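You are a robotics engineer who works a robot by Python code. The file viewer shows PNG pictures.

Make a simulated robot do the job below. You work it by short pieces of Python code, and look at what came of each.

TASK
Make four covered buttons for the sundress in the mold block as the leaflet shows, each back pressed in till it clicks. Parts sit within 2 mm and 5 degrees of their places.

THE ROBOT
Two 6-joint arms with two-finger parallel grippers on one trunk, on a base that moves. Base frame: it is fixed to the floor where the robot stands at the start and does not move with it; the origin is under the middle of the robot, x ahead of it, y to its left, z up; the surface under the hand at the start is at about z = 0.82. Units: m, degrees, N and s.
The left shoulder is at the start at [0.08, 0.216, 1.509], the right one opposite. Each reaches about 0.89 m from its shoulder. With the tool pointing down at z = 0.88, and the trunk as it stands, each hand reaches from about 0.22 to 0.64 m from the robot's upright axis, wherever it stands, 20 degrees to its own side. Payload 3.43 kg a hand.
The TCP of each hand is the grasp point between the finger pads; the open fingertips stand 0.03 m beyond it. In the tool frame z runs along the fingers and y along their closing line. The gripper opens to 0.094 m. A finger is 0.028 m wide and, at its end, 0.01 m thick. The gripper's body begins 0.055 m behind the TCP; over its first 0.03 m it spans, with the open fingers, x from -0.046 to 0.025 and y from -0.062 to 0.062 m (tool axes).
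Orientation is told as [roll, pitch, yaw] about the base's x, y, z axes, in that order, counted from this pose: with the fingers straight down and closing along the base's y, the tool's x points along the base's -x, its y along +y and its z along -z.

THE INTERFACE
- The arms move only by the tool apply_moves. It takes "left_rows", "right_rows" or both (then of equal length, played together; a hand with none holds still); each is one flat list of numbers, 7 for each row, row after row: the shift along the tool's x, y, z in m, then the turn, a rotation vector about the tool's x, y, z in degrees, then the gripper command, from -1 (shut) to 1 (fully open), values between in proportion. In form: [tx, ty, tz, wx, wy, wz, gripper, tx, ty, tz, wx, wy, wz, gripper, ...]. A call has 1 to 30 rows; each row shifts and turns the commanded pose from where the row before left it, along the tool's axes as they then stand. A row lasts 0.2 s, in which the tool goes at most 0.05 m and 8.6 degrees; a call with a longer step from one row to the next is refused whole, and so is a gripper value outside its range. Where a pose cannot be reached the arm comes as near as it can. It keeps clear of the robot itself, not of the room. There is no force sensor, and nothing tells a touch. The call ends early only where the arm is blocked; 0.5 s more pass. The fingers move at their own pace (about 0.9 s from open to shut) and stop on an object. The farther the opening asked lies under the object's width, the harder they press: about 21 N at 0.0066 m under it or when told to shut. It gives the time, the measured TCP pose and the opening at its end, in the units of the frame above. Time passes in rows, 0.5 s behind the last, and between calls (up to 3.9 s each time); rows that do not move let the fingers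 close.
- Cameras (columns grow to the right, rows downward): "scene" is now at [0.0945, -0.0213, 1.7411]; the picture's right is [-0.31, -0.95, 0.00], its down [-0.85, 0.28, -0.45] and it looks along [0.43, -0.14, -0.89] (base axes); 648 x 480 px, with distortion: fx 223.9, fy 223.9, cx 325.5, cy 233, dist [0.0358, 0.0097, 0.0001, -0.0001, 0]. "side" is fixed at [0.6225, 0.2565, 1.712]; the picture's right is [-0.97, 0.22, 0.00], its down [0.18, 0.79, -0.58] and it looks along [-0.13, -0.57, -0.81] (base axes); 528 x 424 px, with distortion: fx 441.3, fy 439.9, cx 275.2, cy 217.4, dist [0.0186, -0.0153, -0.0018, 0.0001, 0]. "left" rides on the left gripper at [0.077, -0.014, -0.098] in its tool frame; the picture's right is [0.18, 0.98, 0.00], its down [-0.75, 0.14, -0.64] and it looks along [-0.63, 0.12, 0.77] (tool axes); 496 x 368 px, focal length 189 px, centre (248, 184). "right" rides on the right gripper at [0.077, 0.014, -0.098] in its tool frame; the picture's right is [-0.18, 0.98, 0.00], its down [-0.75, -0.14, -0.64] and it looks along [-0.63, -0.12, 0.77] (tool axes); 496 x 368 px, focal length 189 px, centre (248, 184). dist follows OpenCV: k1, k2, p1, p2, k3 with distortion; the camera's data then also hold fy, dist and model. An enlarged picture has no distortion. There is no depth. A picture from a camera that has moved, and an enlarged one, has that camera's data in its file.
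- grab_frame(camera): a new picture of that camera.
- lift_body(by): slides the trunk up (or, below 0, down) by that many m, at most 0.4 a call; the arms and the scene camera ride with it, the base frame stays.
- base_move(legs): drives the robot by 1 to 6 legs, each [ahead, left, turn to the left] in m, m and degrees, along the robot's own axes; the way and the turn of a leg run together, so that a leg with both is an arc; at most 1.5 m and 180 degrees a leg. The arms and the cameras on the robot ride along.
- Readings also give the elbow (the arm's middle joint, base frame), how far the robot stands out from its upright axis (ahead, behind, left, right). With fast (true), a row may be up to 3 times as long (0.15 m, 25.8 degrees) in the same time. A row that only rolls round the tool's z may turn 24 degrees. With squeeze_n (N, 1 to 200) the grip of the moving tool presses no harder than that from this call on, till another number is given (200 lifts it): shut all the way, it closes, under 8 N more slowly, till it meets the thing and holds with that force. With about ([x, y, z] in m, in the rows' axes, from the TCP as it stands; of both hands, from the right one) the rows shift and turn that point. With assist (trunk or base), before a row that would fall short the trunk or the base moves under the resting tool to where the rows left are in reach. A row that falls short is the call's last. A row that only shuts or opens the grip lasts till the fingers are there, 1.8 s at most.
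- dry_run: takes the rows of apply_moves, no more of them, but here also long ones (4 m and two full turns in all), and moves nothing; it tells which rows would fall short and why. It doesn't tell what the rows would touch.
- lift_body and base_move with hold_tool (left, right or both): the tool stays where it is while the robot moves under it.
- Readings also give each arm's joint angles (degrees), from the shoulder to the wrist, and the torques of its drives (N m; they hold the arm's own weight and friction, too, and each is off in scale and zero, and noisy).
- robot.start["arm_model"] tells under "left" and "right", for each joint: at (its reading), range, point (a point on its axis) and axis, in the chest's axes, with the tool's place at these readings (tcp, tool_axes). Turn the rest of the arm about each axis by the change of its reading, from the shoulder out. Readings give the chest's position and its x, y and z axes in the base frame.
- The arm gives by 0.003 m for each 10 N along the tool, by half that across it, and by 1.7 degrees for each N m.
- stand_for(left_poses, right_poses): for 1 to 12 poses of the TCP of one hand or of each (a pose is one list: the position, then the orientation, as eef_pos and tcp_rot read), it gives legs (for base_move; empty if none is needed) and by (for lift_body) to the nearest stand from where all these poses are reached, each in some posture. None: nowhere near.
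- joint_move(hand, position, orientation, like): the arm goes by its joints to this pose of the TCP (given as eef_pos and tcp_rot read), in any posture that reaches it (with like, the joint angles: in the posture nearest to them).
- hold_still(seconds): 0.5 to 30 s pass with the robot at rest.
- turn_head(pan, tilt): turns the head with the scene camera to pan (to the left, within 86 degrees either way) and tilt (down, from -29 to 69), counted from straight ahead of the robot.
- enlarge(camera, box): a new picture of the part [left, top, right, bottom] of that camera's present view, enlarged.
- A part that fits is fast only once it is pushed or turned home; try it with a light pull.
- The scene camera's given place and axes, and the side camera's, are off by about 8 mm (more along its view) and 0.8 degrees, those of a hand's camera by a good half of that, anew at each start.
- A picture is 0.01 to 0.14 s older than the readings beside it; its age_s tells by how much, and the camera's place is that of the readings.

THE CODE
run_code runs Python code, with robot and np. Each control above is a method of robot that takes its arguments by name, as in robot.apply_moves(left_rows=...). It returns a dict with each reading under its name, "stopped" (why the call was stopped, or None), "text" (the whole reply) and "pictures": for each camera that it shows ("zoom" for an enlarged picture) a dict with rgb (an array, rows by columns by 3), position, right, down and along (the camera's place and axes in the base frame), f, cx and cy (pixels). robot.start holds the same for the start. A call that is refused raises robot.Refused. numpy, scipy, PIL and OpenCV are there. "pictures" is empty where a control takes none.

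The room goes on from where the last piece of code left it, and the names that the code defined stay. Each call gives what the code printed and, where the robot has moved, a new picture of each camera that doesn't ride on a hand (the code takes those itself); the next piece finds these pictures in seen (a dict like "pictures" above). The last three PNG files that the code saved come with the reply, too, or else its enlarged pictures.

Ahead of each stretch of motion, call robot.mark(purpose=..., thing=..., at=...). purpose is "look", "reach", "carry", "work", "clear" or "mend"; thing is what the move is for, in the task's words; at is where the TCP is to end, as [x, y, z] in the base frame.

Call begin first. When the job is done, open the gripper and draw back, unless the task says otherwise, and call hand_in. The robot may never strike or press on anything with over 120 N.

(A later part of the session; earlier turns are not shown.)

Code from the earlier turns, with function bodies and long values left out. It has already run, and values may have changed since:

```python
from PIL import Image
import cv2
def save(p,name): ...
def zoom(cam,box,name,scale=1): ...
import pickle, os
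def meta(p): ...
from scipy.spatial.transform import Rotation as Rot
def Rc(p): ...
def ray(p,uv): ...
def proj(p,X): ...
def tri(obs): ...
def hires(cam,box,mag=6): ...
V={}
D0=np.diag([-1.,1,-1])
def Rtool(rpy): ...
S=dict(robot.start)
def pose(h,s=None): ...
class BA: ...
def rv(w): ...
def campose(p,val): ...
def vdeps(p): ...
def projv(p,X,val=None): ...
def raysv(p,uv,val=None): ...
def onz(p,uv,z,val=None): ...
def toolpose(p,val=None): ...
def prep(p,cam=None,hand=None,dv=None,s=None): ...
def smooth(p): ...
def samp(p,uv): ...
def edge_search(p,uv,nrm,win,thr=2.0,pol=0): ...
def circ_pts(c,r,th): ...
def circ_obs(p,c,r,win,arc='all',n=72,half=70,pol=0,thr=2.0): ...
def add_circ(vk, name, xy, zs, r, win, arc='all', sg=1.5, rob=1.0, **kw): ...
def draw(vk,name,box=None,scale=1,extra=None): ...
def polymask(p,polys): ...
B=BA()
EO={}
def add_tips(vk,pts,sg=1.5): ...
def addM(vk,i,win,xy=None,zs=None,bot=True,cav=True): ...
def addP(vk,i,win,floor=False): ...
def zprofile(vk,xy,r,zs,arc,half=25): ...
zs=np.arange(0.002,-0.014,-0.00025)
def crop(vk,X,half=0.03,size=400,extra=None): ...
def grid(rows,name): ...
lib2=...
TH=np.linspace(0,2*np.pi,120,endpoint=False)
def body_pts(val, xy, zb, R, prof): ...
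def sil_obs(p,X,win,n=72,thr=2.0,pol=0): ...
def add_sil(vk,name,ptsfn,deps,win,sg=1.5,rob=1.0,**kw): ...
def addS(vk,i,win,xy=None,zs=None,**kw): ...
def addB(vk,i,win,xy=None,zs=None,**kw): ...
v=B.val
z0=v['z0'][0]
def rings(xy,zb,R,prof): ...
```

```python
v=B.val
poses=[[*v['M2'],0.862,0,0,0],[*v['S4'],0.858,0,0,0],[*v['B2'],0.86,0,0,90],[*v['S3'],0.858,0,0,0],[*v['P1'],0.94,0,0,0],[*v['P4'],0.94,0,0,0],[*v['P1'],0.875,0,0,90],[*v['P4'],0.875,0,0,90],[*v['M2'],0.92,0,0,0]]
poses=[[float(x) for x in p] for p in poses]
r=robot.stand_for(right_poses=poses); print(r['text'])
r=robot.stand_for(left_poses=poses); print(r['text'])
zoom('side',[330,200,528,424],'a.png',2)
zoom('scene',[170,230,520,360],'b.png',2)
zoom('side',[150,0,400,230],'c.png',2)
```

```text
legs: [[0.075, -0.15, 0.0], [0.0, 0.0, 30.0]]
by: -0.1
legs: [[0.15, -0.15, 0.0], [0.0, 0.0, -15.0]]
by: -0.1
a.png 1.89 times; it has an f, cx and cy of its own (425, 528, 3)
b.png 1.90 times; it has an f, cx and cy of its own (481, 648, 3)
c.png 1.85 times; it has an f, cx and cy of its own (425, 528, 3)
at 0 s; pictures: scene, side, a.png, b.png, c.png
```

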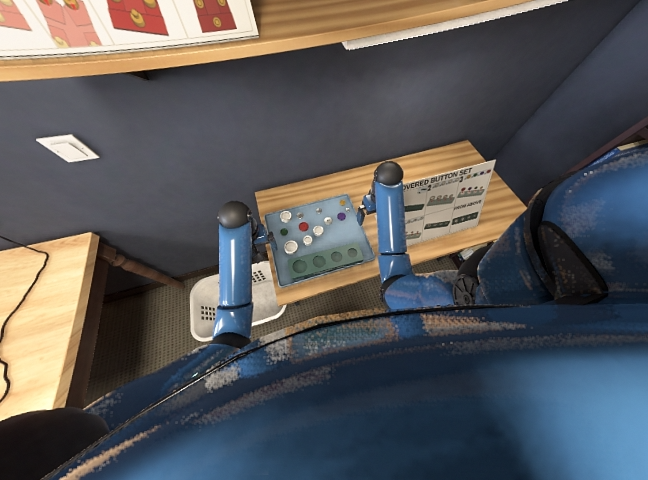

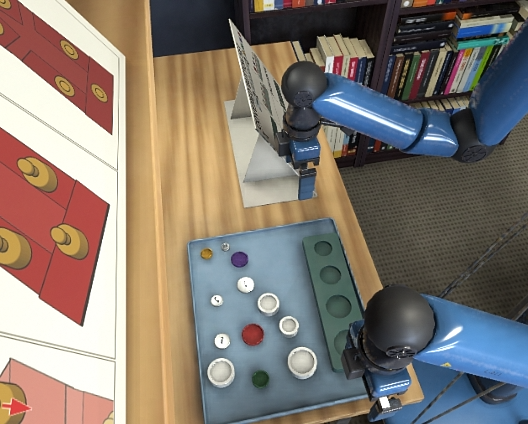

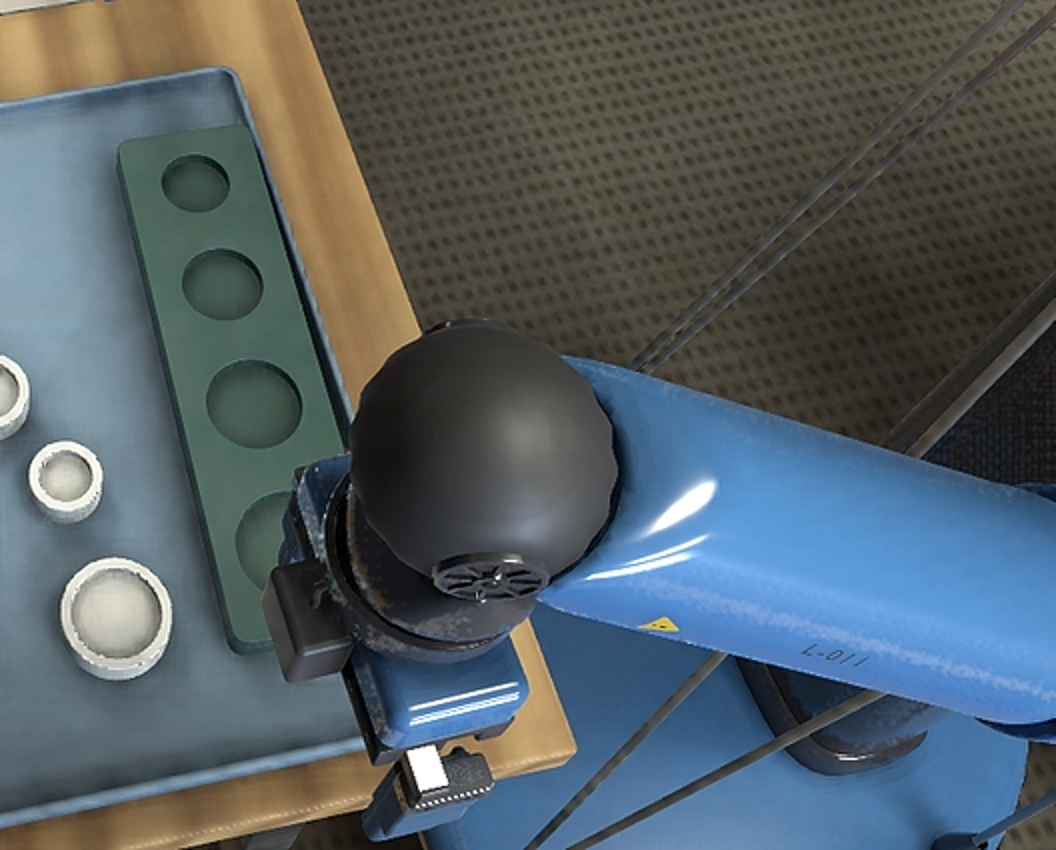

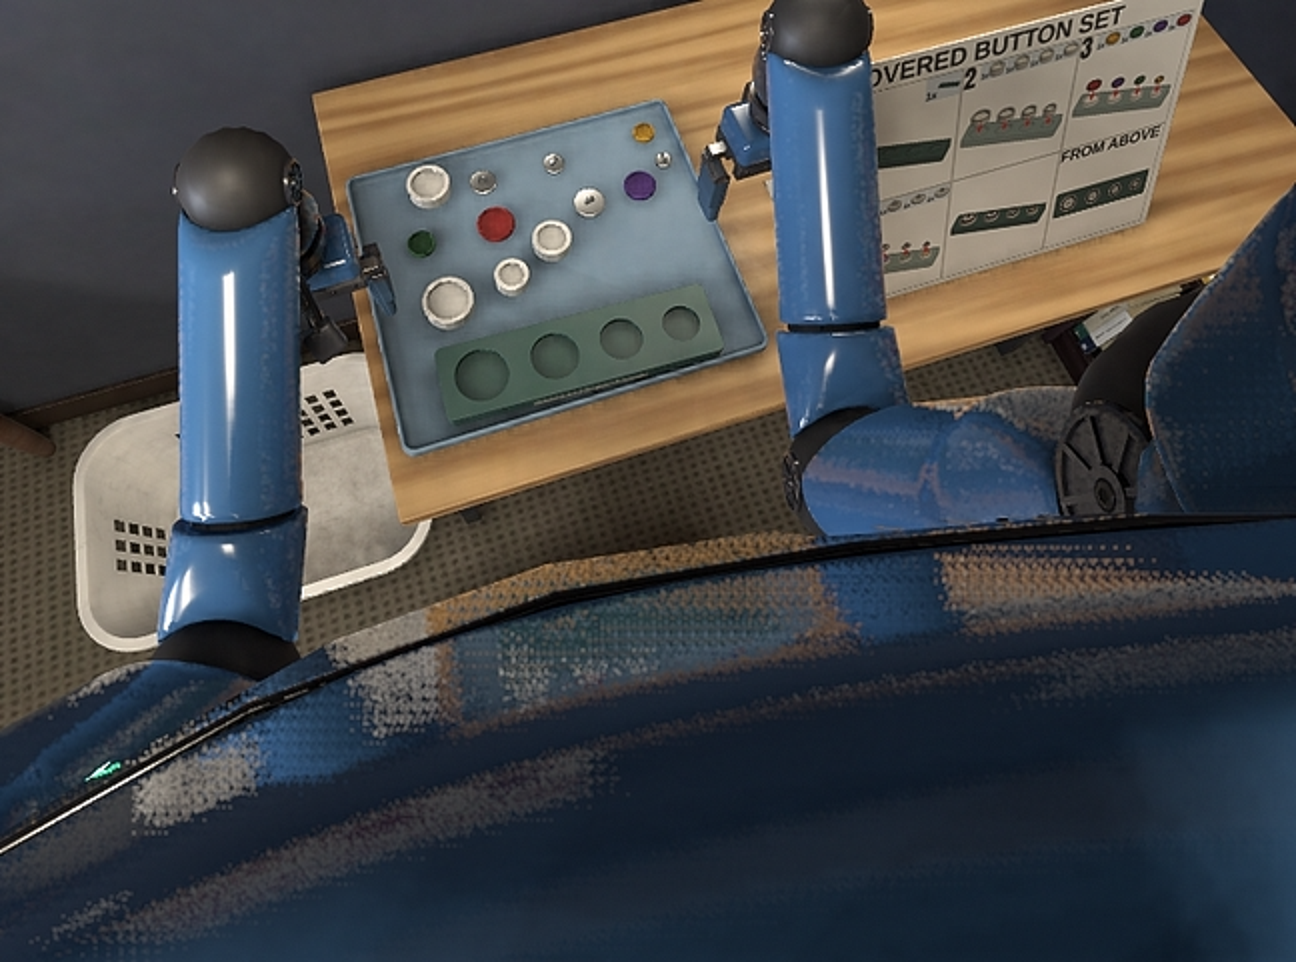

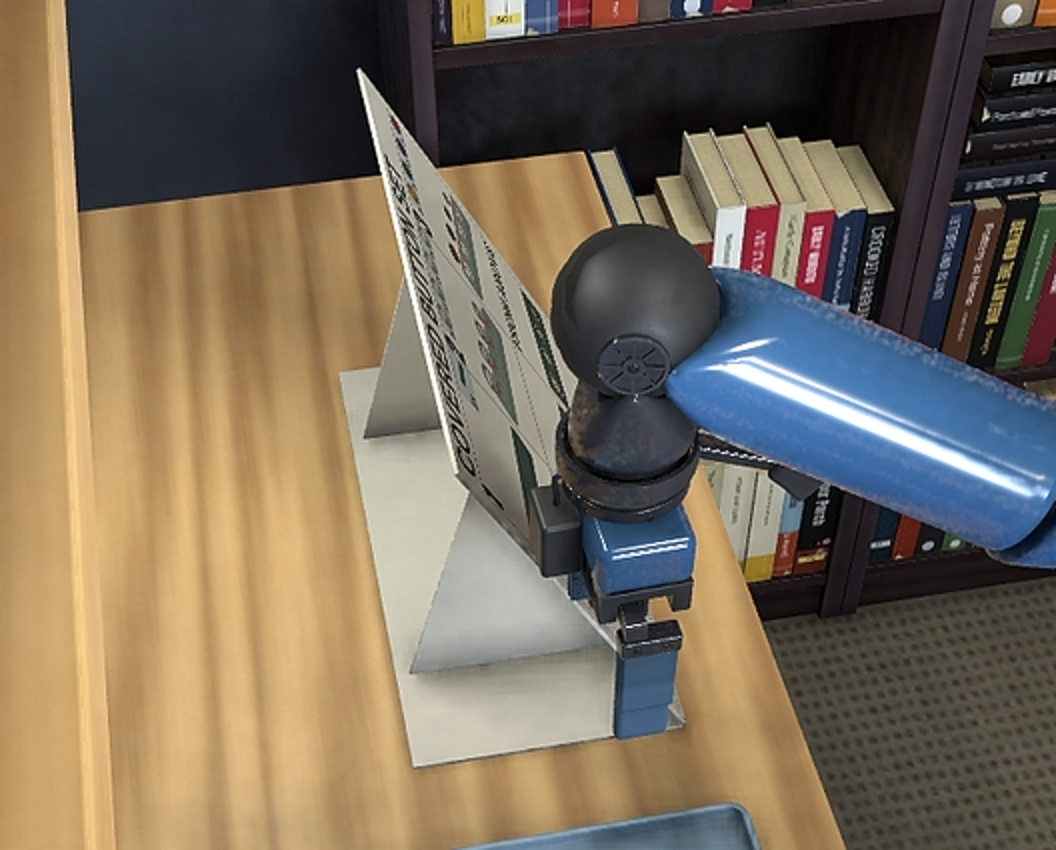

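```python
pa=prep(robot.enlarge(camera='side',box=[330,200,528,424])['pictures']['zoom'],cam='side')
pb=prep(robot.enlarge(camera='scene',box=[170,230,520,360])['pictures']['zoom'],cam='scene')
pc=prep(robot.enlarge(camera='side',box=[150,0,400,230])['pictures']['zoom'],cam='side')
h=lambda u,v: np.array([u,v])/2
print('table corner',onz(pa,h(577,755),0.822),onz(pb,h(400,522),0.822),'far',onz(pb,h(313,93),0.822))
print('foot',onz(pb,h(470,520),0.03),onz(pb,h(1010,352),0.03), onz(pa,h(275,840),0.03))
for z in [0.2,0.3]: print('basket',z,onz(pb,h(130,650),z),onz(pb,h(400,570),z),onz(pb,h(432,525),z),onz(pb,h(75,470),z))
for z in [0.1,0.2,0.3]: print('base',z,onz(pa,h(425,840),z),onz(pa,h(1025,770),z),onz(pa,h(1000,820),z),onz(pa,h(820,765),z))
print('leaflet base',onz(pc,h(414,767),0.823),onz(pc,h(685,727),0.823))
def tri2(obs):
    A=np.zeros((3,3));b=np.zeros(3)
    for p,uv in obs:
        t,d=raysv(p,uv); d=d/np.linalg.norm(d);M=np.eye(3)-np.outer(d,d);A+=M;b+=M@t
    return np.linalg.solve(A,b)
pl=prep(robot.enlarge(camera='scene',box=[395,150,505,250])['pictures']['zoom'],cam='scene')
X=tri2([(pl,(537,53)),(pc,h(360,69))]); print('leaflet top far',X,'near',onz(pc,h(456,475),X[2]))
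print('tray corners',[onz(V['sc0'],np.array(q),0.835) for q in [(50,208),(945,0),(1245,690),(210,960)]])
zoom('side',[400,320,528,424],'a.png',2); zoom('left',[200,0,420,160],'b.png',2); zoom('right',[0,0,496,368],'c.png',1)
```

```text
table corner [0.3045 0.1157 0.822 ] [0.2996 0.1111 0.822 ] far [0.875  0.0958 0.822 ]
foot [0.4349 0.0947 0.03  ] [ 0.4025 -1.0792  0.03  ] [ 0.3256 -0.005   0.03  ]
basket 0.2 [0.3801 0.6638 0.2   ] [0.3599 0.2177 0.2   ] [0.4142 0.1482 0.2   ] [0.7102 0.7311 0.2   ]
basket 0.3 [0.3617 0.6193 0.3   ] [0.3429 0.2023 0.3   ] [0.3937 0.1373 0.3   ] [0.6703 0.6822 0.3   ]
base 0.1 [0.2076 0.0354 0.1   ] [-0.346   0.0996  0.1   ] [-0.3004  0.1328  0.1   ] [-0.1664  0.0548  0.1   ]
base 0.2 [0.2334 0.0494 0.2   ] [-0.2859  0.1096  0.2   ] [-0.2431  0.1407  0.2   ] [-0.1175  0.0675  0.2   ]
base 0.3 [0.2592 0.0634 0.3   ] [-0.2258  0.1197  0.3   ] [-0.1859  0.1487  0.3   ] [-0.0685  0.0803  0.3   ]
leaflet base [ 0.5585 -0.4143  0.823 ] [ 0.3685 -0.4066  0.823 ]
leaflet top far [ 0.5046 -0.8348  1.0822] near [ 0.5183 -0.4138  1.0822]
tray corners [array([0.6228, 0.0429, 0.835 ]), array([ 0.5774, -0.6974,  0.835 ]), array([ 0.0383, -0.6017,  0.835 ]), array([0.1028, 0.0655, 0.835 ])]
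a.png 4.08 times; it has an f, cx and cy of its own (425, 528, 3)
b.png 2.25 times; it has an f, cx and cy of its own (368, 496, 3)
c.png 1.00 times; it has an f, cx and cy of its own (368, 496, 3)
at 0 s; pictures: a.png, b.png, c.png
```

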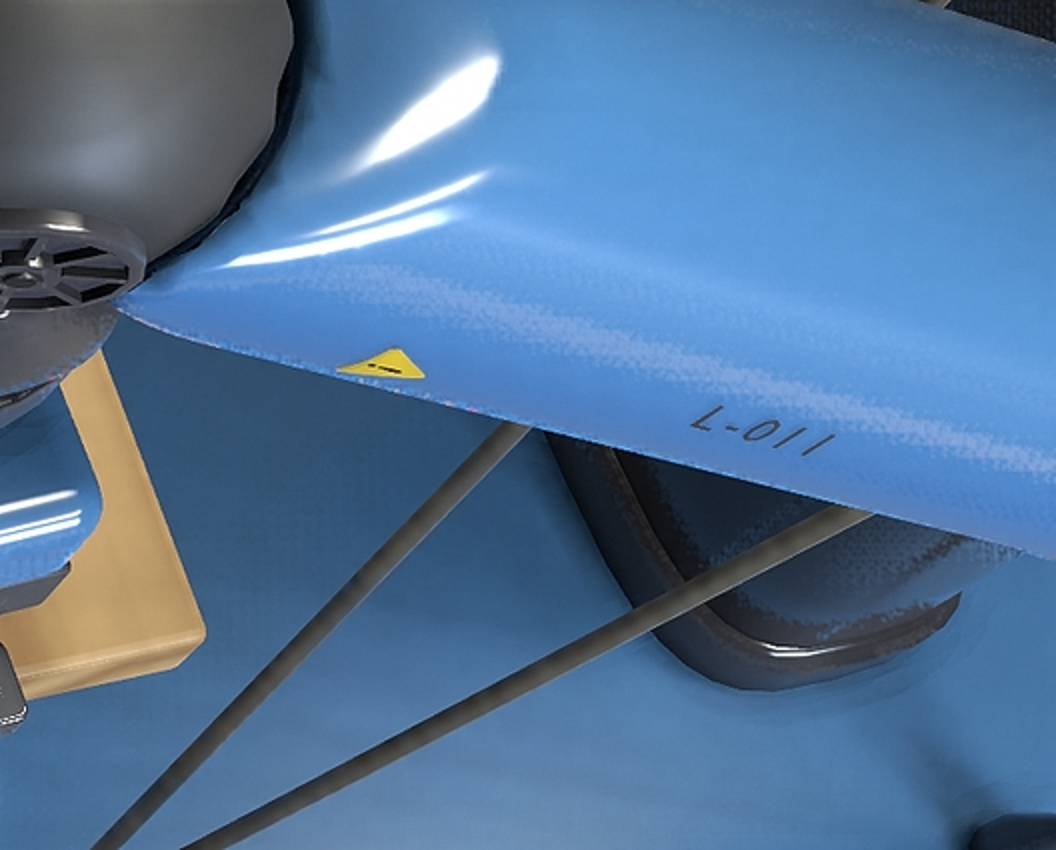

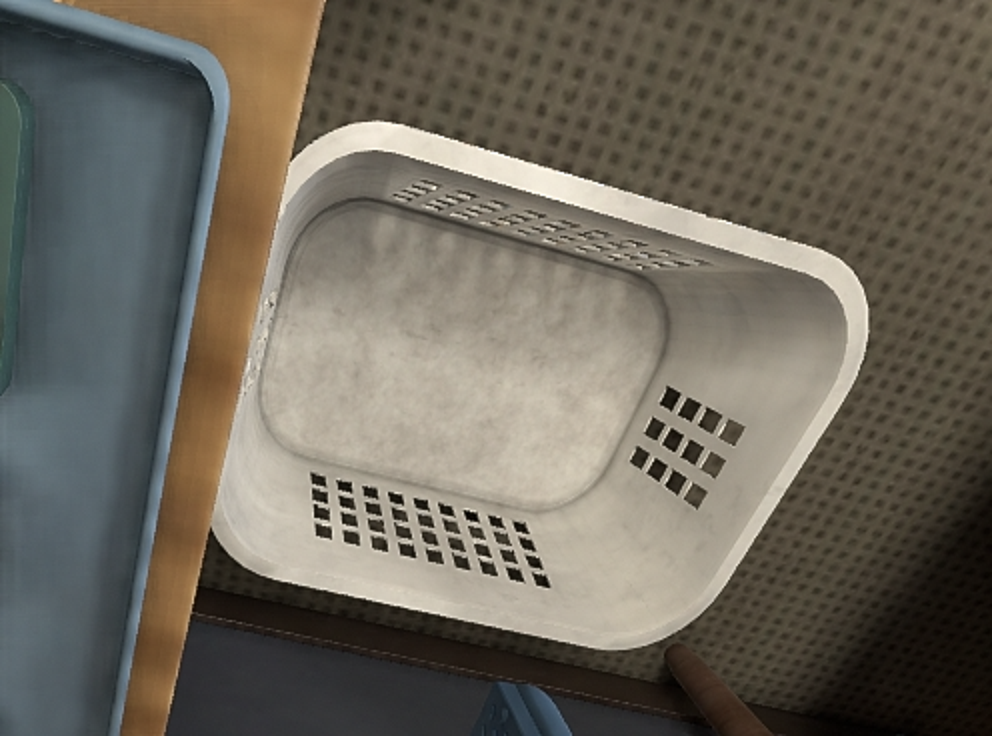

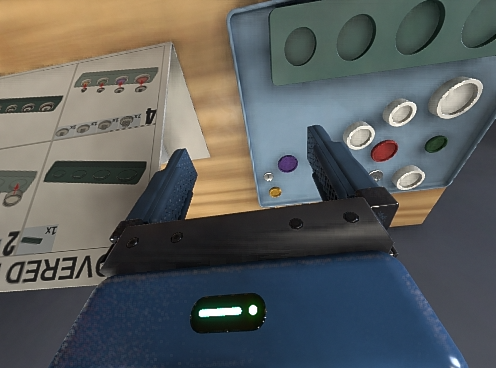

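```python
print('tray corners',[onz(V['sc0'],np.array(q),0.835) for q in [(28,116),(529,0),(697,386),(118,537)]])
print('tray R0',[onz(V['R0'],np.array(q),0.835) for q in [(185,1243),(1320,1110),(0,70),(120,900),(600,1212)]])
def rows_from(t,R,wps):
    out=[]
    for t2,R2,g in wps:
        out+= list(R.T@(np.array(t2)-t))+list(Rot.from_matrix(R.T@R2).as_rotvec(degrees=True))+[g]
        t,R=np.array(t2,float),R2
    return [float(x) for x in out]
def Ry(yaw): return Rtool([0,0,yaw])
th=20;d=0.09
Q=Rot.from_euler('z',-th,degrees=True).as_matrix()
def tf(xy,z,yaw): return (Q@np.r_[xy,z+d],Q@Ry(yaw),1.)
t,R=pose('right')
for seq in [[('M1',0.92,0),('M1',0.86,0),('M1',0.92,0),('P1',0.92,0),('P1',0.875,0),('P1',0.92,0),('M2',0.91,0),('M2',0.86,0),('M2',0.92,0),('P2',0.92,0)],
            [('P4',0.93,0),('P4',0.87,0),('P3',0.93,0),('P3',0.87,0),('S4',0.92,0),('S4',0.857,0),('B2',0.92,100),('B2',0.857,100)],
            [('P1',0.93,87),('P1',0.87,87),('P2',0.93,87),('P3',0.93,87),('P3',0.87,87),('P4',0.93,87),('P4',0.87,87),('P4',0.945,87)]]:
    r=robot.dry_run(right_rows=rows_from(t,R,[tf(v[n],z,y) for n,z,y in seq])); print(r['text'])
```

```text
tray corners [array([0.7085, 0.041 , 0.835 ]), array([ 0.6867, -0.3737,  0.835 ]), array([ 0.3366, -0.3594,  0.835 ]), array([0.3629, 0.0555, 0.835 ])]
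tray R0 [array([ 0.7074, -0.3347,  0.835 ]), array([0.7137, 0.0822, 0.835 ]), array([ 0.3526, -0.3226,  0.835 ]), array([ 0.5479, -0.3327,  0.835 ]), array([ 0.7199, -0.1712,  0.835 ])]
every row is in reach
every row is in reach
every row is in reach
at 0 s; pictures: scene, side
```

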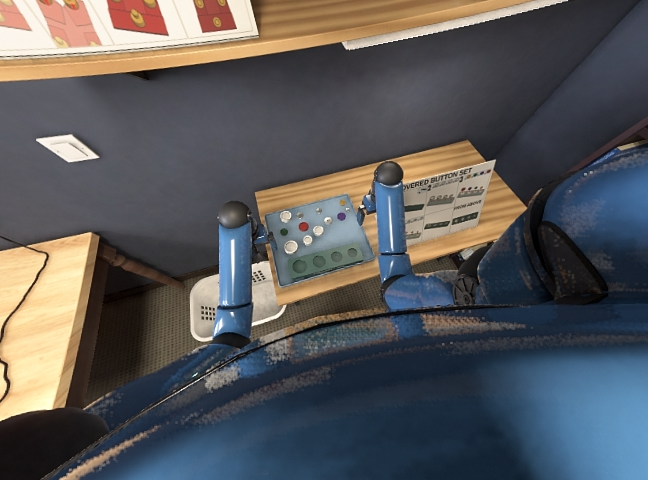

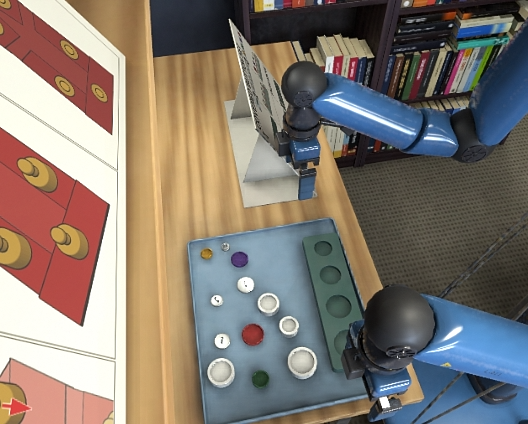

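```python
def upd(r,show=True):
    global S
    S={**S,**{k:x for k,x in r.items() if k!='pictures'}}
    if show: print('t',S['time_s'],'stopped',r['stopped'],'pos',S['right_eef_pos'],'rot',S['right_tcp_rot'],'w',S['right_gripper_width'],'chest',S['chest position'],'\n  q',S['right_joint angles'],'tq',S['right_joint torques'])
    return r
robot.mark(purpose='reach',thing='largest mold',at=[0.53,-0.146,0.96])
r=upd(robot.base_move(legs=[[0,0,20]])); print(r['text'])
if r['stopped'] is None:
    V['R1']=prep(hires('right',[60,0,496,210]),dv='dR1')
    r=upd(robot.lift_body(by=-0.09)); print(r['text'])
    V['R2']=prep(hires('right',[60,0,496,230]),dv='dR2')
    save(V['R1'],'a.png');save(V['R2'],'b.png')
```

```text
t 1.7 stopped None pos [0.5294, -0.1441, 1.0487] rot [0.0, -0.1, 20.3] w 0.0941 chest [0.0016, -0.001, 1.5089] 
  q [15.7, 6.4, 0.0, 108.9, 0.0, -115.2, -15.7] tq [-0.45, 12.86, 0.11, 9.57, 0.16, -0.01, 0.01]
time_s: 1.7
left_eef_pos: [0.387, 0.2508, 1.0506]
left_tcp_rot: [-0.1, 0.0, 20.3]
left_gripper_width: 0.0939
left_joint angles: [-17.2, 7.4, 0.0, 107.5, 0.0, -114.9, 17.2]
left_joint torques: [-0.06, 11.11, 0.63, 6.58, -0.04, -0.03, -0.17]
left_elbow: [0.0849, 0.2327, 1.154]
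right_eef_pos: [0.5294, -0.1441, 1.0487]
right_tcp_rot: [0.0, -0.1, 20.3]
right_gripper_width: 0.0941
right_joint angles: [15.7, 6.4, 0.0, 108.9, 0.0, -115.2, -15.7]
right_joint torques: [-0.45, 12.86, 0.11, 9.57, 0.16, -0.01, 0.01]
right_elbow: [0.2277, -0.1695, 1.1526]
trunk travel left (down, up): [-0.84, 0.0]
robot x, y, heading: [0.0002, 0.0031, 20.2]
stands out: [0.499, 0.373, 0.359, 0.381]
chest position: [0.0016, -0.001, 1.5089]
chest axes: [[0.9379, 0.3468, -0.0002], [-0.3468, 0.9379, 0.0007], [0.0004, -0.0006, 1.0]]
head pan, tilt: [-18.3, 63.2]
t 3.4 stopped None pos [0.5292, -0.1434, 0.9599] rot [0.0, -0.1, 20.3] w 0.0941 chest [-0.0012, -0.0002, 1.4192] 
  q [15.6, 6.4, 0.0, 108.8, 0.0, -115.1, -15.6] tq [-0.36, 12.88, 0.22, 9.15, 0.04, 0.03, 0.02]
time_s: 3.4
left_eef_pos: [0.3866, 0.2516, 0.9593]
left_tcp_rot: [-0.1, 0.0, 20.3]
left_gripper_width: 0.0939
left_joint angles: [-17.2, 7.4, 0.0, 107.5, 0.0, -114.8, 17.2]
left_joint torques: [-0.35, 10.33, 0.6, 6.44, 0.02, 0.11, -0.16]
left_elbow: [0.0856, 0.2351, 1.0648]
right_eef_pos: [0.5292, -0.1434, 0.9599]
right_tcp_rot: [0.0, -0.1, 20.3]
right_gripper_width: 0.0941
right_joint angles: [15.6, 6.4, 0.0, 108.8, 0.0, -115.1, -15.6]
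right_joint torques: [-0.36, 12.88, 0.22, 9.15, 0.04, 0.03, 0.02]
right_elbow: [0.2281, -0.1698, 1.0655]
trunk travel left (down, up): [-0.75, 0.09]
robot x, y, heading: [0.0002, 0.0032, 20.2]
stands out: [0.499, 0.373, 0.359, 0.38]
chest position: [-0.0012, -0.0002, 1.4192]
chest axes: [[0.9381, 0.3462, -0.0001], [-0.3462, 0.9381, 0.0], [0.0001, 0.0, 1.0]]
head pan, tilt: [-18.3, 63.2]
at 3 s; pictures: scene, side
```

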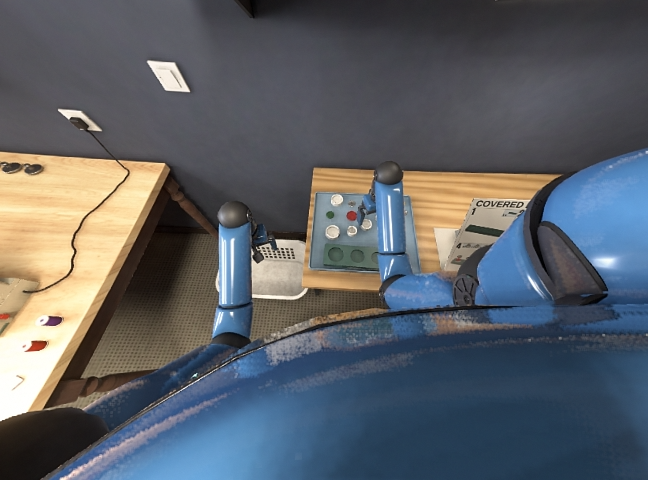

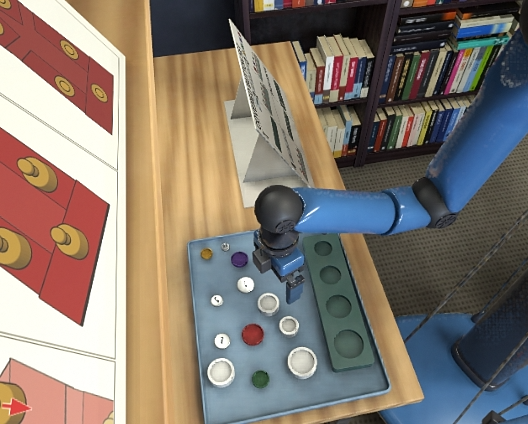

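```python
for k in ['R0','R1','R2']:
    p=V[k];t,R=p['tool']; print(k,R.T@(p['position']-t),Rot.from_matrix(R.T@p['R']).as_rotvec(degrees=True))
save(V['R1'],'r1.png');save(V['R2'],'r2.png')
print(os.getcwd(),len(os.listdir('.')))
```

```text
R0 [ 0.0774  0.0127 -0.0979] [-28.9554 -34.961   95.965 ]
R1 [ 0.0771  0.0139 -0.099 ] [-29.0033 -34.9083  96.003 ]
R2 [ 0.0758  0.0132 -0.0979] [-29.0579 -35.0256  96.0386]
/workdir/runs/start0 20
at 3 s; pictures: none, as the robot has not moved
```

```python
# mask of the gripper in native right-camera pixels, from a geometric model of the fingers
def grip_mask(p):
    t,R=toolpose(p); w=p['w']/2; polys=[]
    for s in(-1,1):
        X=[(x,s*(w+y),z) for x in(-0.0145,0.0145) for y,z in[(-0.001,0.0305),(0.011,0.0305),(0.012,0.012),(0.019,0.008),(0.021,-0.06),(-0.002,-0.06)]]
        q=projv(p,t+np.array(X)@R.T); polys.append(cv2.convexHull(q.astype(np.float32))[:,0])
    X=[(x,y,z) for x in(-0.03,0.026) for y in(-0.064,0.064) for z in(-0.052,-0.08)]
    q=projv(p,t+np.array(X)@R.T); polys.append(cv2.convexHull(q.astype(np.float32))[:,0])
    polymask(p,polys); return polys
def show(p,name,scale=None,box=None):
    im=p if isinstance(p,np.ndarray) else p['rgb']
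    if box is not None: im=im[max(0,int(box[1])):int(box[3]),max(0,int(box[0])):int(box[2])]
    scale=scale or min(1,1500/im.shape[1])
    Image.fromarray(cv2.resize(im,None,fx=scale,fy=scale,interpolation=cv2.INTER_AREA if scale<1 else cv2.INTER_CUBIC)).save(name)
for k in [k for k in B.terms if k[0]=='click']: B.terms.pop(k)
for k in ['R1','R2']: grip_mask(V[k])
for win in [9,6,4,3]:
    for vk in ['R1','R2']:
        for i in range(1,5): addM(vk,i,win); addP(vk,i,win); addS(vk,i,win)
    B.solve(iters=4)
for n in ['c_right','dR0','dR1','dR2','dL0','z0','hM','hP','tip','M1','P1','P4']: print(n,B.val[n]*1000,B.sd[n]*1000)
for k in ['R0','R1','R2']:
    print(k,np.median(np.abs(np.concatenate([B.terms[q][1](B.val) for q in B.terms if q[0]==k]))))
draw('R2','t.png'); im=np.array(Image.open('t.png')); im[V['R2']['mask']]//=2; show(im,'r2.png'); os.remove('t.png')
```

```text
c_right [ 2.2536  3.3391 -3.6895  5.2328 -0.3486  0.1822] [0.2091 0.487  1.4029 1.0112 1.1749 1.1263]
dR0 [-0.1369  0.6977  0.751   0.5853 -0.1469 -0.0411] [0.3519 0.3844 0.2881 0.8977 0.9456 0.8474]
dR1 [ 0.6789 -0.4906 -0.6994 -0.2373  0.0594  0.0576] [0.2821 0.2835 0.2744 0.9212 0.9695 0.847 ]
dR2 [-0.5097 -0.5717  0.1885 -0.6326  0.2762  0.2212] [0.2785 0.2751 0.2861 0.9105 1.0071 0.8502]
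dL0 [-0.0556  0.291  -0.2141 -0.0547 -0.0995  0.6641] [0.3886 0.4219 0.3622 1.3787 1.4261 1.2964]
z0 [826.893] [1.494]
hM [18.1622] [0.0896]
hP [21.438] [0.1151]
tip [13.5165  0.3214 30.2277] [0.1498 0.4385 0.6721]
M1 [515.7725   1.4972] [0.8296 0.356 ]
P1 [416.5038 -11.4802] [0.7686 0.3513]
P4 [ 403.4001 -239.2084] [0.78  0.342]
R0 0.229968801184671
R1 0.17252013576970188
R2 0.21475866186967882
at 3 s; pictures: r2.png
```

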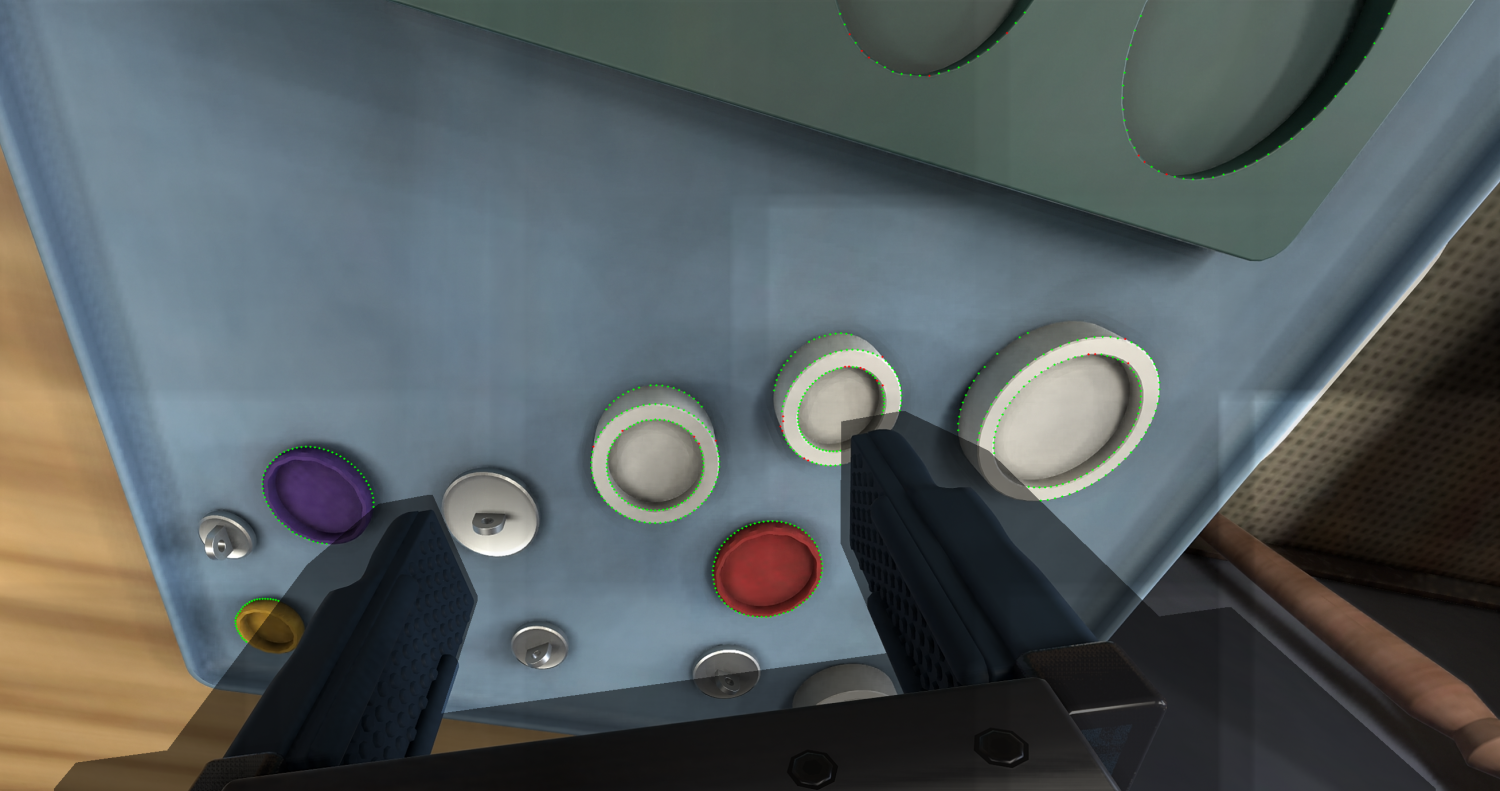

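```python
lib3=r'''
MOUNT={}
for h,ks in [('right',['R0','R1','R2']),('left',['L0'])]:
    Rm=Rot.from_matrix([V[k]['tool'][1].T@V[k]['R'] for k in ks]).mean().as_matrix()
    MOUNT[h]=(np.array([0.077,0.0138 if h=='right' else -0.0138,-0.098]),Rm)
def remount(p):
    m,Rm=MOUNT[p['cam']]
    if 'raw' not in p: p['raw']=(p['tool'],p['position'].copy(),p['R'].copy())
    (t,R),c,Rcam=p['raw']
    R2=Rot.from_matrix([R,Rcam@Rm.T]).mean().as_matrix(); t2=(t+c-R2@m)/2
    p['tool']=(t2,R2); p['piv']=t2; p['position']=t2+R2@m; p['R']=R2@Rm
    B.sig[p['dv']][:]=[0.0005]*3+[0.0008]*3
    return p
def wg(w): return float(np.clip(w/0.094*2-1,-1,1))
def rounded(pts,rad):
    pts=[np.array(p,float) for p in pts]; out=[pts[0]]
    for a,b,c in zip(pts,pts[1:],pts[2:]):
        la,lc=np.linalg.norm(a-b),np.linalg.norm(c-b)
        if la<1e-6 or lc<1e-6: continue
        ra=min(rad,la*(0.6 if a is pts[0] else 0.5)); rc=min(rad*1.5,lc*(0.6 if c is pts[-1] else 0.5))
        if c is pts[-1]: ra=min(rad*1.5,la*0.5); rc=min(rad,lc*0.6)
        p0=b+(a-b)/la*ra; p2=b+(c-b)/lc*rc
        for s in np.linspace(0,1,20): out.append((1-s)**2*p0+2*s*(1-s)*b+s*s*p2)
    out.append(pts[-1]); return np.array(out)
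def timed(P,vmax=0.2,acc=0.35,nmin=1,v0=0.015,v1=0.01):
    s=np.r_[0,np.cumsum(np.linalg.norm(np.diff(P,axis=0),axis=1))]; L=s[-1]
    u=np.linspace(0,L,400); vel=np.minimum(vmax,np.minimum(np.sqrt(v0**2+2*acc*u),np.sqrt(v1**2+2*acc*0.6*(L-u))))
    T=np.r_[0,np.cumsum(np.diff(u)/(0.5*(vel[1:]+vel[:-1])))]
    n=max(nmin,int(np.ceil(T[-1]/0.2))); uu=np.interp(np.linspace(0,T[-1],n+1)[1:],T,u)
    return np.stack([np.interp(uu,s,P[:,i]) for i in range(3)],-1)
class Hand:
    t=None;yaw=20.3;g=1.;acc=np.zeros(3)
H=Hand(); LOG=[]
def play(wps,dry=False,**kw):
    # wps: list of (pos,yaw,g)
    rows=rows_from(H.t,Ry(H.yaw),[(p,Ry(y),g) for p,y,g in wps])
    if dry: print(len(wps),'rows:',robot.dry_run(right_rows=rows)['text']); return
    r=robot.apply_moves(right_rows=rows,**kw)
    H.acc=H.acc+np.array(wps[-1][0])-H.t; H.t=np.array(wps[-1][0],float); H.yaw=wps[-1][1]; H.g=wps[-1][2]
    upd(r); print('  aim',H.t,H.yaw)
    if r['stopped']: print(r['text'])
    return r
def travel(to,ztop,yaw=None,g=None,rad=0.02,gfrom=0.3,vmax=0.2):
    yaw=H.yaw if yaw is None else yaw; g=H.g if g is None else g; a=H.t; to=np.array(to,float)
    pts=[a]+([np.r_[a[:2],ztop]] if ztop>a[2]+1e-4 else [])+([np.r_[to[:2],ztop]] if ztop>to[2]+1e-4 else [])+[to]
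    P=rounded(pts,rad); nmin=1
    while True:
        Q=timed(P,vmax=vmax,nmin=nmin); n=len(Q)
        fr=np.clip(np.linalg.norm(Q[:,:2]-a[:2],axis=1)/max(np.linalg.norm(to[:2]-a[:2]),1e-9),0,1)
        mv=np.where((fr>0.004)&(np.r_[0,fr[:-1]]<0.996))[0]
        k=np.clip((np.arange(n)-mv[0]+1)/len(mv),0,1) if len(mv) else np.arange(1,n+1)/n
        ys=H.yaw+(yaw-H.yaw)*k
        if np.abs(np.diff(np.r_[H.yaw,ys])).max()<=8.4: break
        nmin=n+1
    return [(q,float(y),(g if f>=gfrom else H.g)) for q,y,f in zip(Q,ys,fr)]
def hand_view(name,box=(110,20,400,215)):
    p=V[name]=remount(prep(hires('right',box),dv='d'+name)); p['acc']=H.acc.copy(); p['aim']=H.t.copy(); grip_mask(p); return p
'''
exec(lib3)
for k in ['R0','Rf0','R1','R2','L0','Lf0']: remount(V[k])
B.solve(iters=8)
for n in ['c_right','dR0','dR1','dR2','z0','hM','hP','tip','M1','P1','P4','roM1','roM4']: print(n,B.val[n]*1000,B.sd[n]*1000)
v=B.val
RAD={**{f'M{i}':0.032-0.003*i for i in range(1,5)},**{f'S{i}':0.026-0.003*i for i in range(1,5)},**{f'B{i}':0.0225-0.003*i for i in range(1,5)}}
def room(n,yaw,w,others):
    c,s=np.cos(np.radians(yaw)),np.sin(np.radians(yaw)); best=(1,None)
    for o in others:
        d=v[o]-v[n]; x=abs(d@[c,s]); y=abs(d@[-s,c])
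        dist=np.hypot(max(x-0.014,0),max(y-w/2-0.011,w/2-y,0))-RAD[o]
        best=min(best,(dist,o))
    return round(best[0]*1000,1),best[1]
names=list(RAD)
for j,n in enumerate(names[:8]): print(n,[ (y,room(n,y,2*RAD[n]+0.011,names[j+1:])) for y in (0,20,45,70)])
```

```text
c_right [ 1.0691  3.1036 -3.4485  5.4152 -0.5789  0.3874] [0.1711 0.4749 1.4018 0.7091 0.9415 0.9638]
dR0 [-0.2445  0.485   0.5499  0.2073 -0.0019  0.1088] [0.3439 0.3835 0.2877 0.5415 0.5852 0.4917]
dR1 [ 0.2705 -0.2406 -0.3865  0.0417  0.2585  0.1368] [0.2777 0.2808 0.2736 0.5654 0.6047 0.4878]
dR2 [ 0.0038 -0.4724  0.1472 -0.2759 -0.2114 -0.2138] [0.2743 0.2736 0.2857 0.5522 0.6327 0.4919]
z0 [826.6745] [1.4931]
hM [18.1392] [0.0892]
hP [21.4224] [0.1143]
tip [13.4819  0.2058 30.1697] [0.1496 0.4383 0.672 ]
M1 [515.6496   0.3655] [0.8278 0.3543]
P1 [416.4607 -12.5639] [0.767  0.3485]
P4 [ 403.2783 -240.0834] [0.7768 0.3384]
roM1 [28.9222] [0.0519]
roM4 [19.9296] [0.0387]
M1 [(0, (np.float64(12.7), 'M4')), (20, (np.float64(11.1), 'M4')), (45, (np.float64(18.8), 'M4')), (70, (np.float64(24.2), 'S3'))]
M2 [(0, (np.float64(6.0), 'B2')), (20, (np.float64(7.4), 'B2')), (45, (np.float64(16.7), 'S3')), (70, (np.float64(18.5), 'S3'))]
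M3 [(0, (np.float64(5.4), 'M4')), (20, (np.float64(6.0), 'M4')), (45, (np.float64(4.3), 'M4')), (70, (np.float64(11.9), 'M4'))]
M4 [(0, (np.float64(43.3), 'S1')), (20, (np.float64(33.8), 'S1')), (45, (np.float64(19.6), 'S1')), (70, (np.float64(14.0), 'S1'))]
S1 [(0, (np.float64(35.4), 'S3')), (20, (np.float64(29.3), 'B2')), (45, (np.float64(14.3), 'B2')), (70, (np.float64(5.3), 'B2'))]
S2 [(0, (np.float64(3.3), 'B4')), (20, (np.float64(1.7), 'B4')), (45, (np.float64(1.6), 'B4')), (70, (np.float64(6.2), 'B4'))]
S3 [(0, (np.float64(59.7), 'B2')), (20, (np.float64(59.5), 'B2')), (45, (np.float64(59.8), 'B2')), (70, (np.float64(60.3), 'B2'))]
S4 [(0, (np.float64(22.6), 'B4')), (20, (np.float64(24.5), 'B4')), (45, (np.float64(14.9), 'B4')), (70, (np.float64(3.8), 'B4'))]
at 3 s; pictures: none, as the robot has not moved
```

```python
def travel(to,via,yaw=None,g=None,rad=0.02,gfrom=0.3,vmax=0.2):
    yaw=H.yaw if yaw is None else yaw; g=H.g if g is None else g; a=H.t; to=np.array(to,float)
    # via: (z over start or None, z over end or None)
    pts=[a]+([np.r_[a[:2],via[0]]] if via[0] else [])+([np.r_[to[:2],via[1]]] if via[1] else [])+[to]
    P=rounded(pts,rad); nmin=1
    while True:
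        Q=timed(P,vmax=vmax,nmin=nmin); n=len(Q)
        fr=np.clip(np.linalg.norm(Q[:,:2]-a[:2],axis=1)/max(np.linalg.norm(to[:2]-a[:2]),1e-9),0,1)
        mv=np.where((fr>0.004)&(np.r_[0,fr[:-1]]<0.996))[0]
        k=np.clip((np.arange(n)-mv[0]+1)/len(mv),0,1) if len(mv) else np.arange(1,n+1)/n
        ys=H.yaw+(yaw-H.yaw)*k
        if np.abs(np.diff(np.r_[H.yaw,ys])).max()<=8.4: break
        nmin=n+1
    return [(q,float(y),(g if f>=gfrom else H.g)) for q,y,f in zip(Q,ys,fr)]
H.t=toolpose(V['R2'])[0]; print(H.t,Rot.from_matrix(toolpose(V['R2'])[1]@D0).as_euler('xyz',degrees=True))
z0=B.val['z0'][0]
tgt=np.r_[B.val['M1'],z0+0.011+0.030]
w=travel(tgt,(None,0.915),g=wg(0.070),gfrom=0)
for x in w: print(x)
play(w,dry=True)
robot.mark(purpose='reach',thing='largest mold',at=tgt.tolist())
play(w)
p=hand_view('R3'); show(p,'r3.png')
```

```text
[ 0.5299 -0.144   0.96  ] [-0.0158 -0.1398 20.264 ]
(array([ 0.5291, -0.1358,  0.9575]), 20.3, 0.4893617021276597)
(array([ 0.5272, -0.1167,  0.9515]), 20.3, 0.4893617021276597)
(array([ 0.5242, -0.0866,  0.9421]), 20.3, 0.4893617021276597)
(array([ 0.5208, -0.0519,  0.9313]), 20.3, 0.4893617021276597)
(array([ 0.5177, -0.0205,  0.9211]), 20.3, 0.4893617021276597)
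(array([ 0.5158, -0.0014,  0.9043]), 20.3, 0.4893617021276597)
(array([0.5156, 0.0004, 0.8853]), 20.3, 0.4893617021276597)
(array([0.5156, 0.0004, 0.873 ]), 20.3, 0.4893617021276597)
(array([0.5156, 0.0004, 0.8677]), 20.3, 0.4893617021276597)
9 rows: every row is in reach
t 5.5 stopped None pos [0.5141, -0.0007, 0.8661] rot [-0.2, 0.0, 20.1] w 0.0701 chest [-0.0011, 0.0, 1.4192] 
  q [-5.2, 7.6, 0.0, 90.3, -0.1, -97.8, 5.2] tq [-0.39, 14.71, 0.23, 9.68, 0.11, 0.0, 0.12]
  aim [0.5156 0.0004 0.8677] 20.3
at 5 s; pictures: scene, side, r3.png
```

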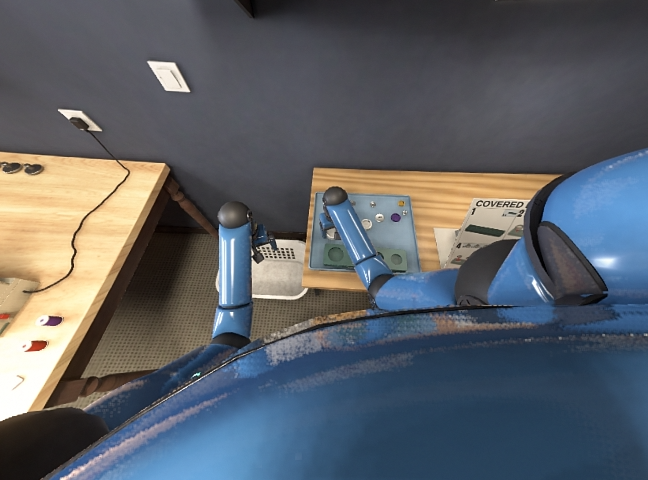

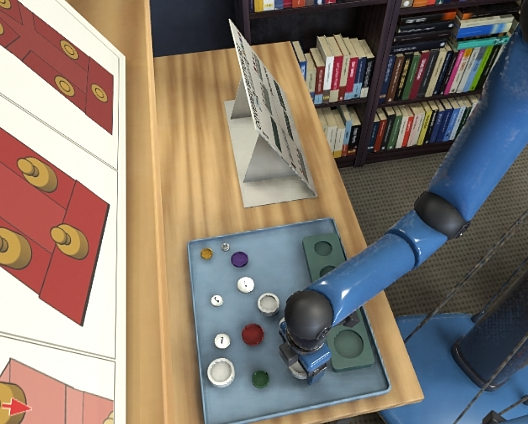

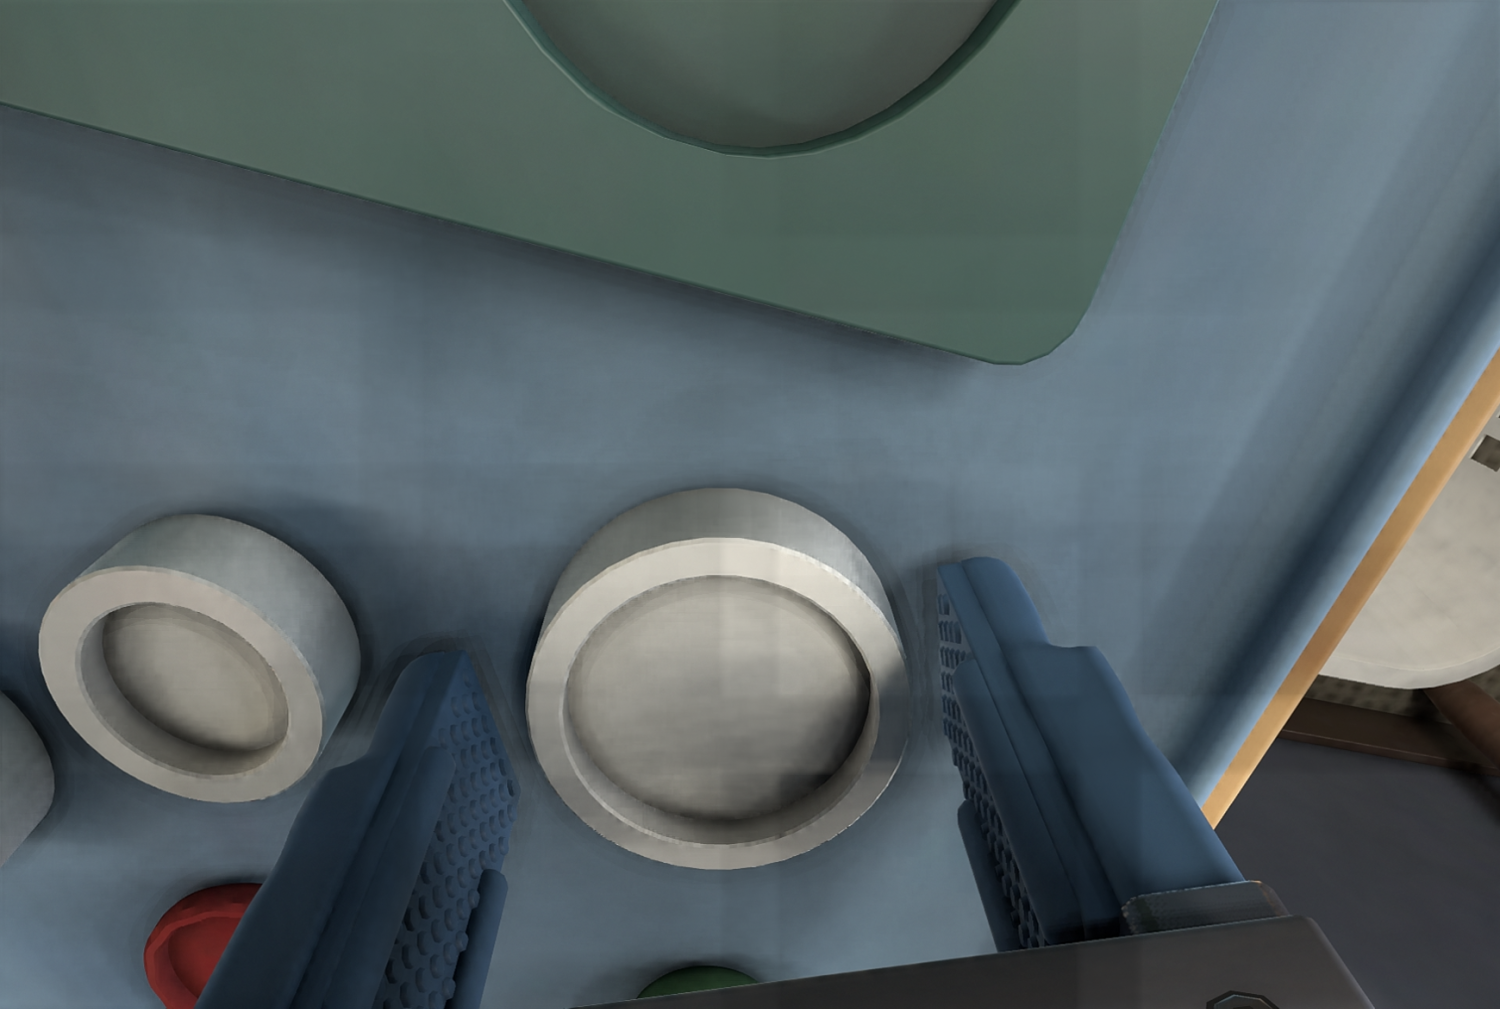

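```python
def tp(vk):
    t,R=toolpose(V[vk]); return t,Rot.from_matrix(R@D0).as_euler('xyz',degrees=True)
for win in [14,9,6,4,3]:
    for i in (1,4): addM('R3',i,win)
    addP('R3',1,win); addS('R3',1,win)
    B.solve(free=['dR3'],keys=[k for k in B.terms if k[0]=='R3'],iters=5)
B.solve(iters=4)
for n in ['c_right','dR0','dR1','dR2','dR3','z0','hM','hP','tip','M1','P1','P4','roM1','roM4']: print(n,B.val[n]*1000,B.sd[n]*1000)
print(tp('R3'),tp('R3')[0]-tp('R2')[0],H.acc)
def tipcrops(vk,half=25,sc=8):
    p=V[vk]; t,R=toolpose(p); tpv=B.val['tip']; out=[]
    for s,e in [(-1,1),(-1,-1),(1,1),(1,-1)]:
        c=projv(p,t+R@np.array([e*tpv[0],s*(p['w']/2+tpv[1]),tpv[2]])); c0=np.round(c).astype(int)-half
        im=p['rgb'][c0[1]:c0[1]+2*half,c0[0]:c0[0]+2*half].astype(np.float32)
        im=np.clip((im-im.min())/(im.max()-im.min()),0,1)**0.7*255
        im=cv2.resize(im.astype(np.uint8),None,fx=sc,fy=sc,interpolation=cv2.INTER_CUBIC)
        cv2.drawMarker(im,tuple(((c-c0)*sc).astype(int).tolist()),(255,0,0),cv2.MARKER_CROSS,12,1); out.append(im); print(vk,s,e,c0,c)
    return out
grid([tipcrops('Rf0'),tipcrops('R3')],'t.png')
```

```text
c_right [ 1.0086  3.1056 -3.3517  5.547  -0.2878  0.2184] [0.1624 0.4733 1.3969 0.6676 0.8821 0.922 ]
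dR0 [-0.2726  0.4275  0.4554  0.1223 -0.008  -0.1527] [0.3391 0.3712 0.2741 0.5136 0.5644 0.452 ]
dR1 [ 0.3284 -0.1468 -0.4717  0.0309  0.2563 -0.14  ] [0.2542 0.2626 0.2565 0.5483 0.5965 0.4423]
dR2 [ 0.0487 -0.3671 -0.0462 -0.326  -0.2177 -0.5058] [0.2466 0.2522 0.2412 0.5278 0.6248 0.4453]
dR3 [-0.0204 -0.5148  0.419   0.0956  0.0376  0.8437] [0.2663 0.2667 0.2969 0.6364 0.7276 0.4981]
z0 [826.0846] [1.4323]
hM [18.1878] [0.0791]
hP [21.4853] [0.1055]
tip [13.4719  0.1682 30.167 ] [0.149  0.436  0.6719]
M1 [515.8068   0.6623] [0.8    0.3028]
P1 [416.5039 -12.2891] [0.7488 0.3028]
P4 [ 403.3072 -240.0903] [0.7703 0.3258]
roM1 [28.95] [0.0454]
roM4 [19.9682] [0.0336]
(array([ 0.5146, -0.0007,  0.8667]), array([-0.1131, -0.0357, 20.1732])) [-0.0154  0.1432 -0.0932] [-0.0143  0.1443 -0.0924]
Rf0 -1 1 [489 204] [514.2553 229.4935]
Rf0 -1 -1 [561 365] [586.1521 390.3051]
Rf0 1 1 [1221   78] [1245.621   102.6448]
Rf0 1 -1 [1218  264] [1242.8102  288.8733]
R3 -1 1 [516 729] [541.0723 754.4358]
R3 -1 -1 [580 893] [604.6654 918.1774]
R3 1 1 [1061  635] [1086.2048  659.8876]
R3 1 -1 [1069  818] [1094.1791  842.5638]
at 5 s; pictures: t.png
```

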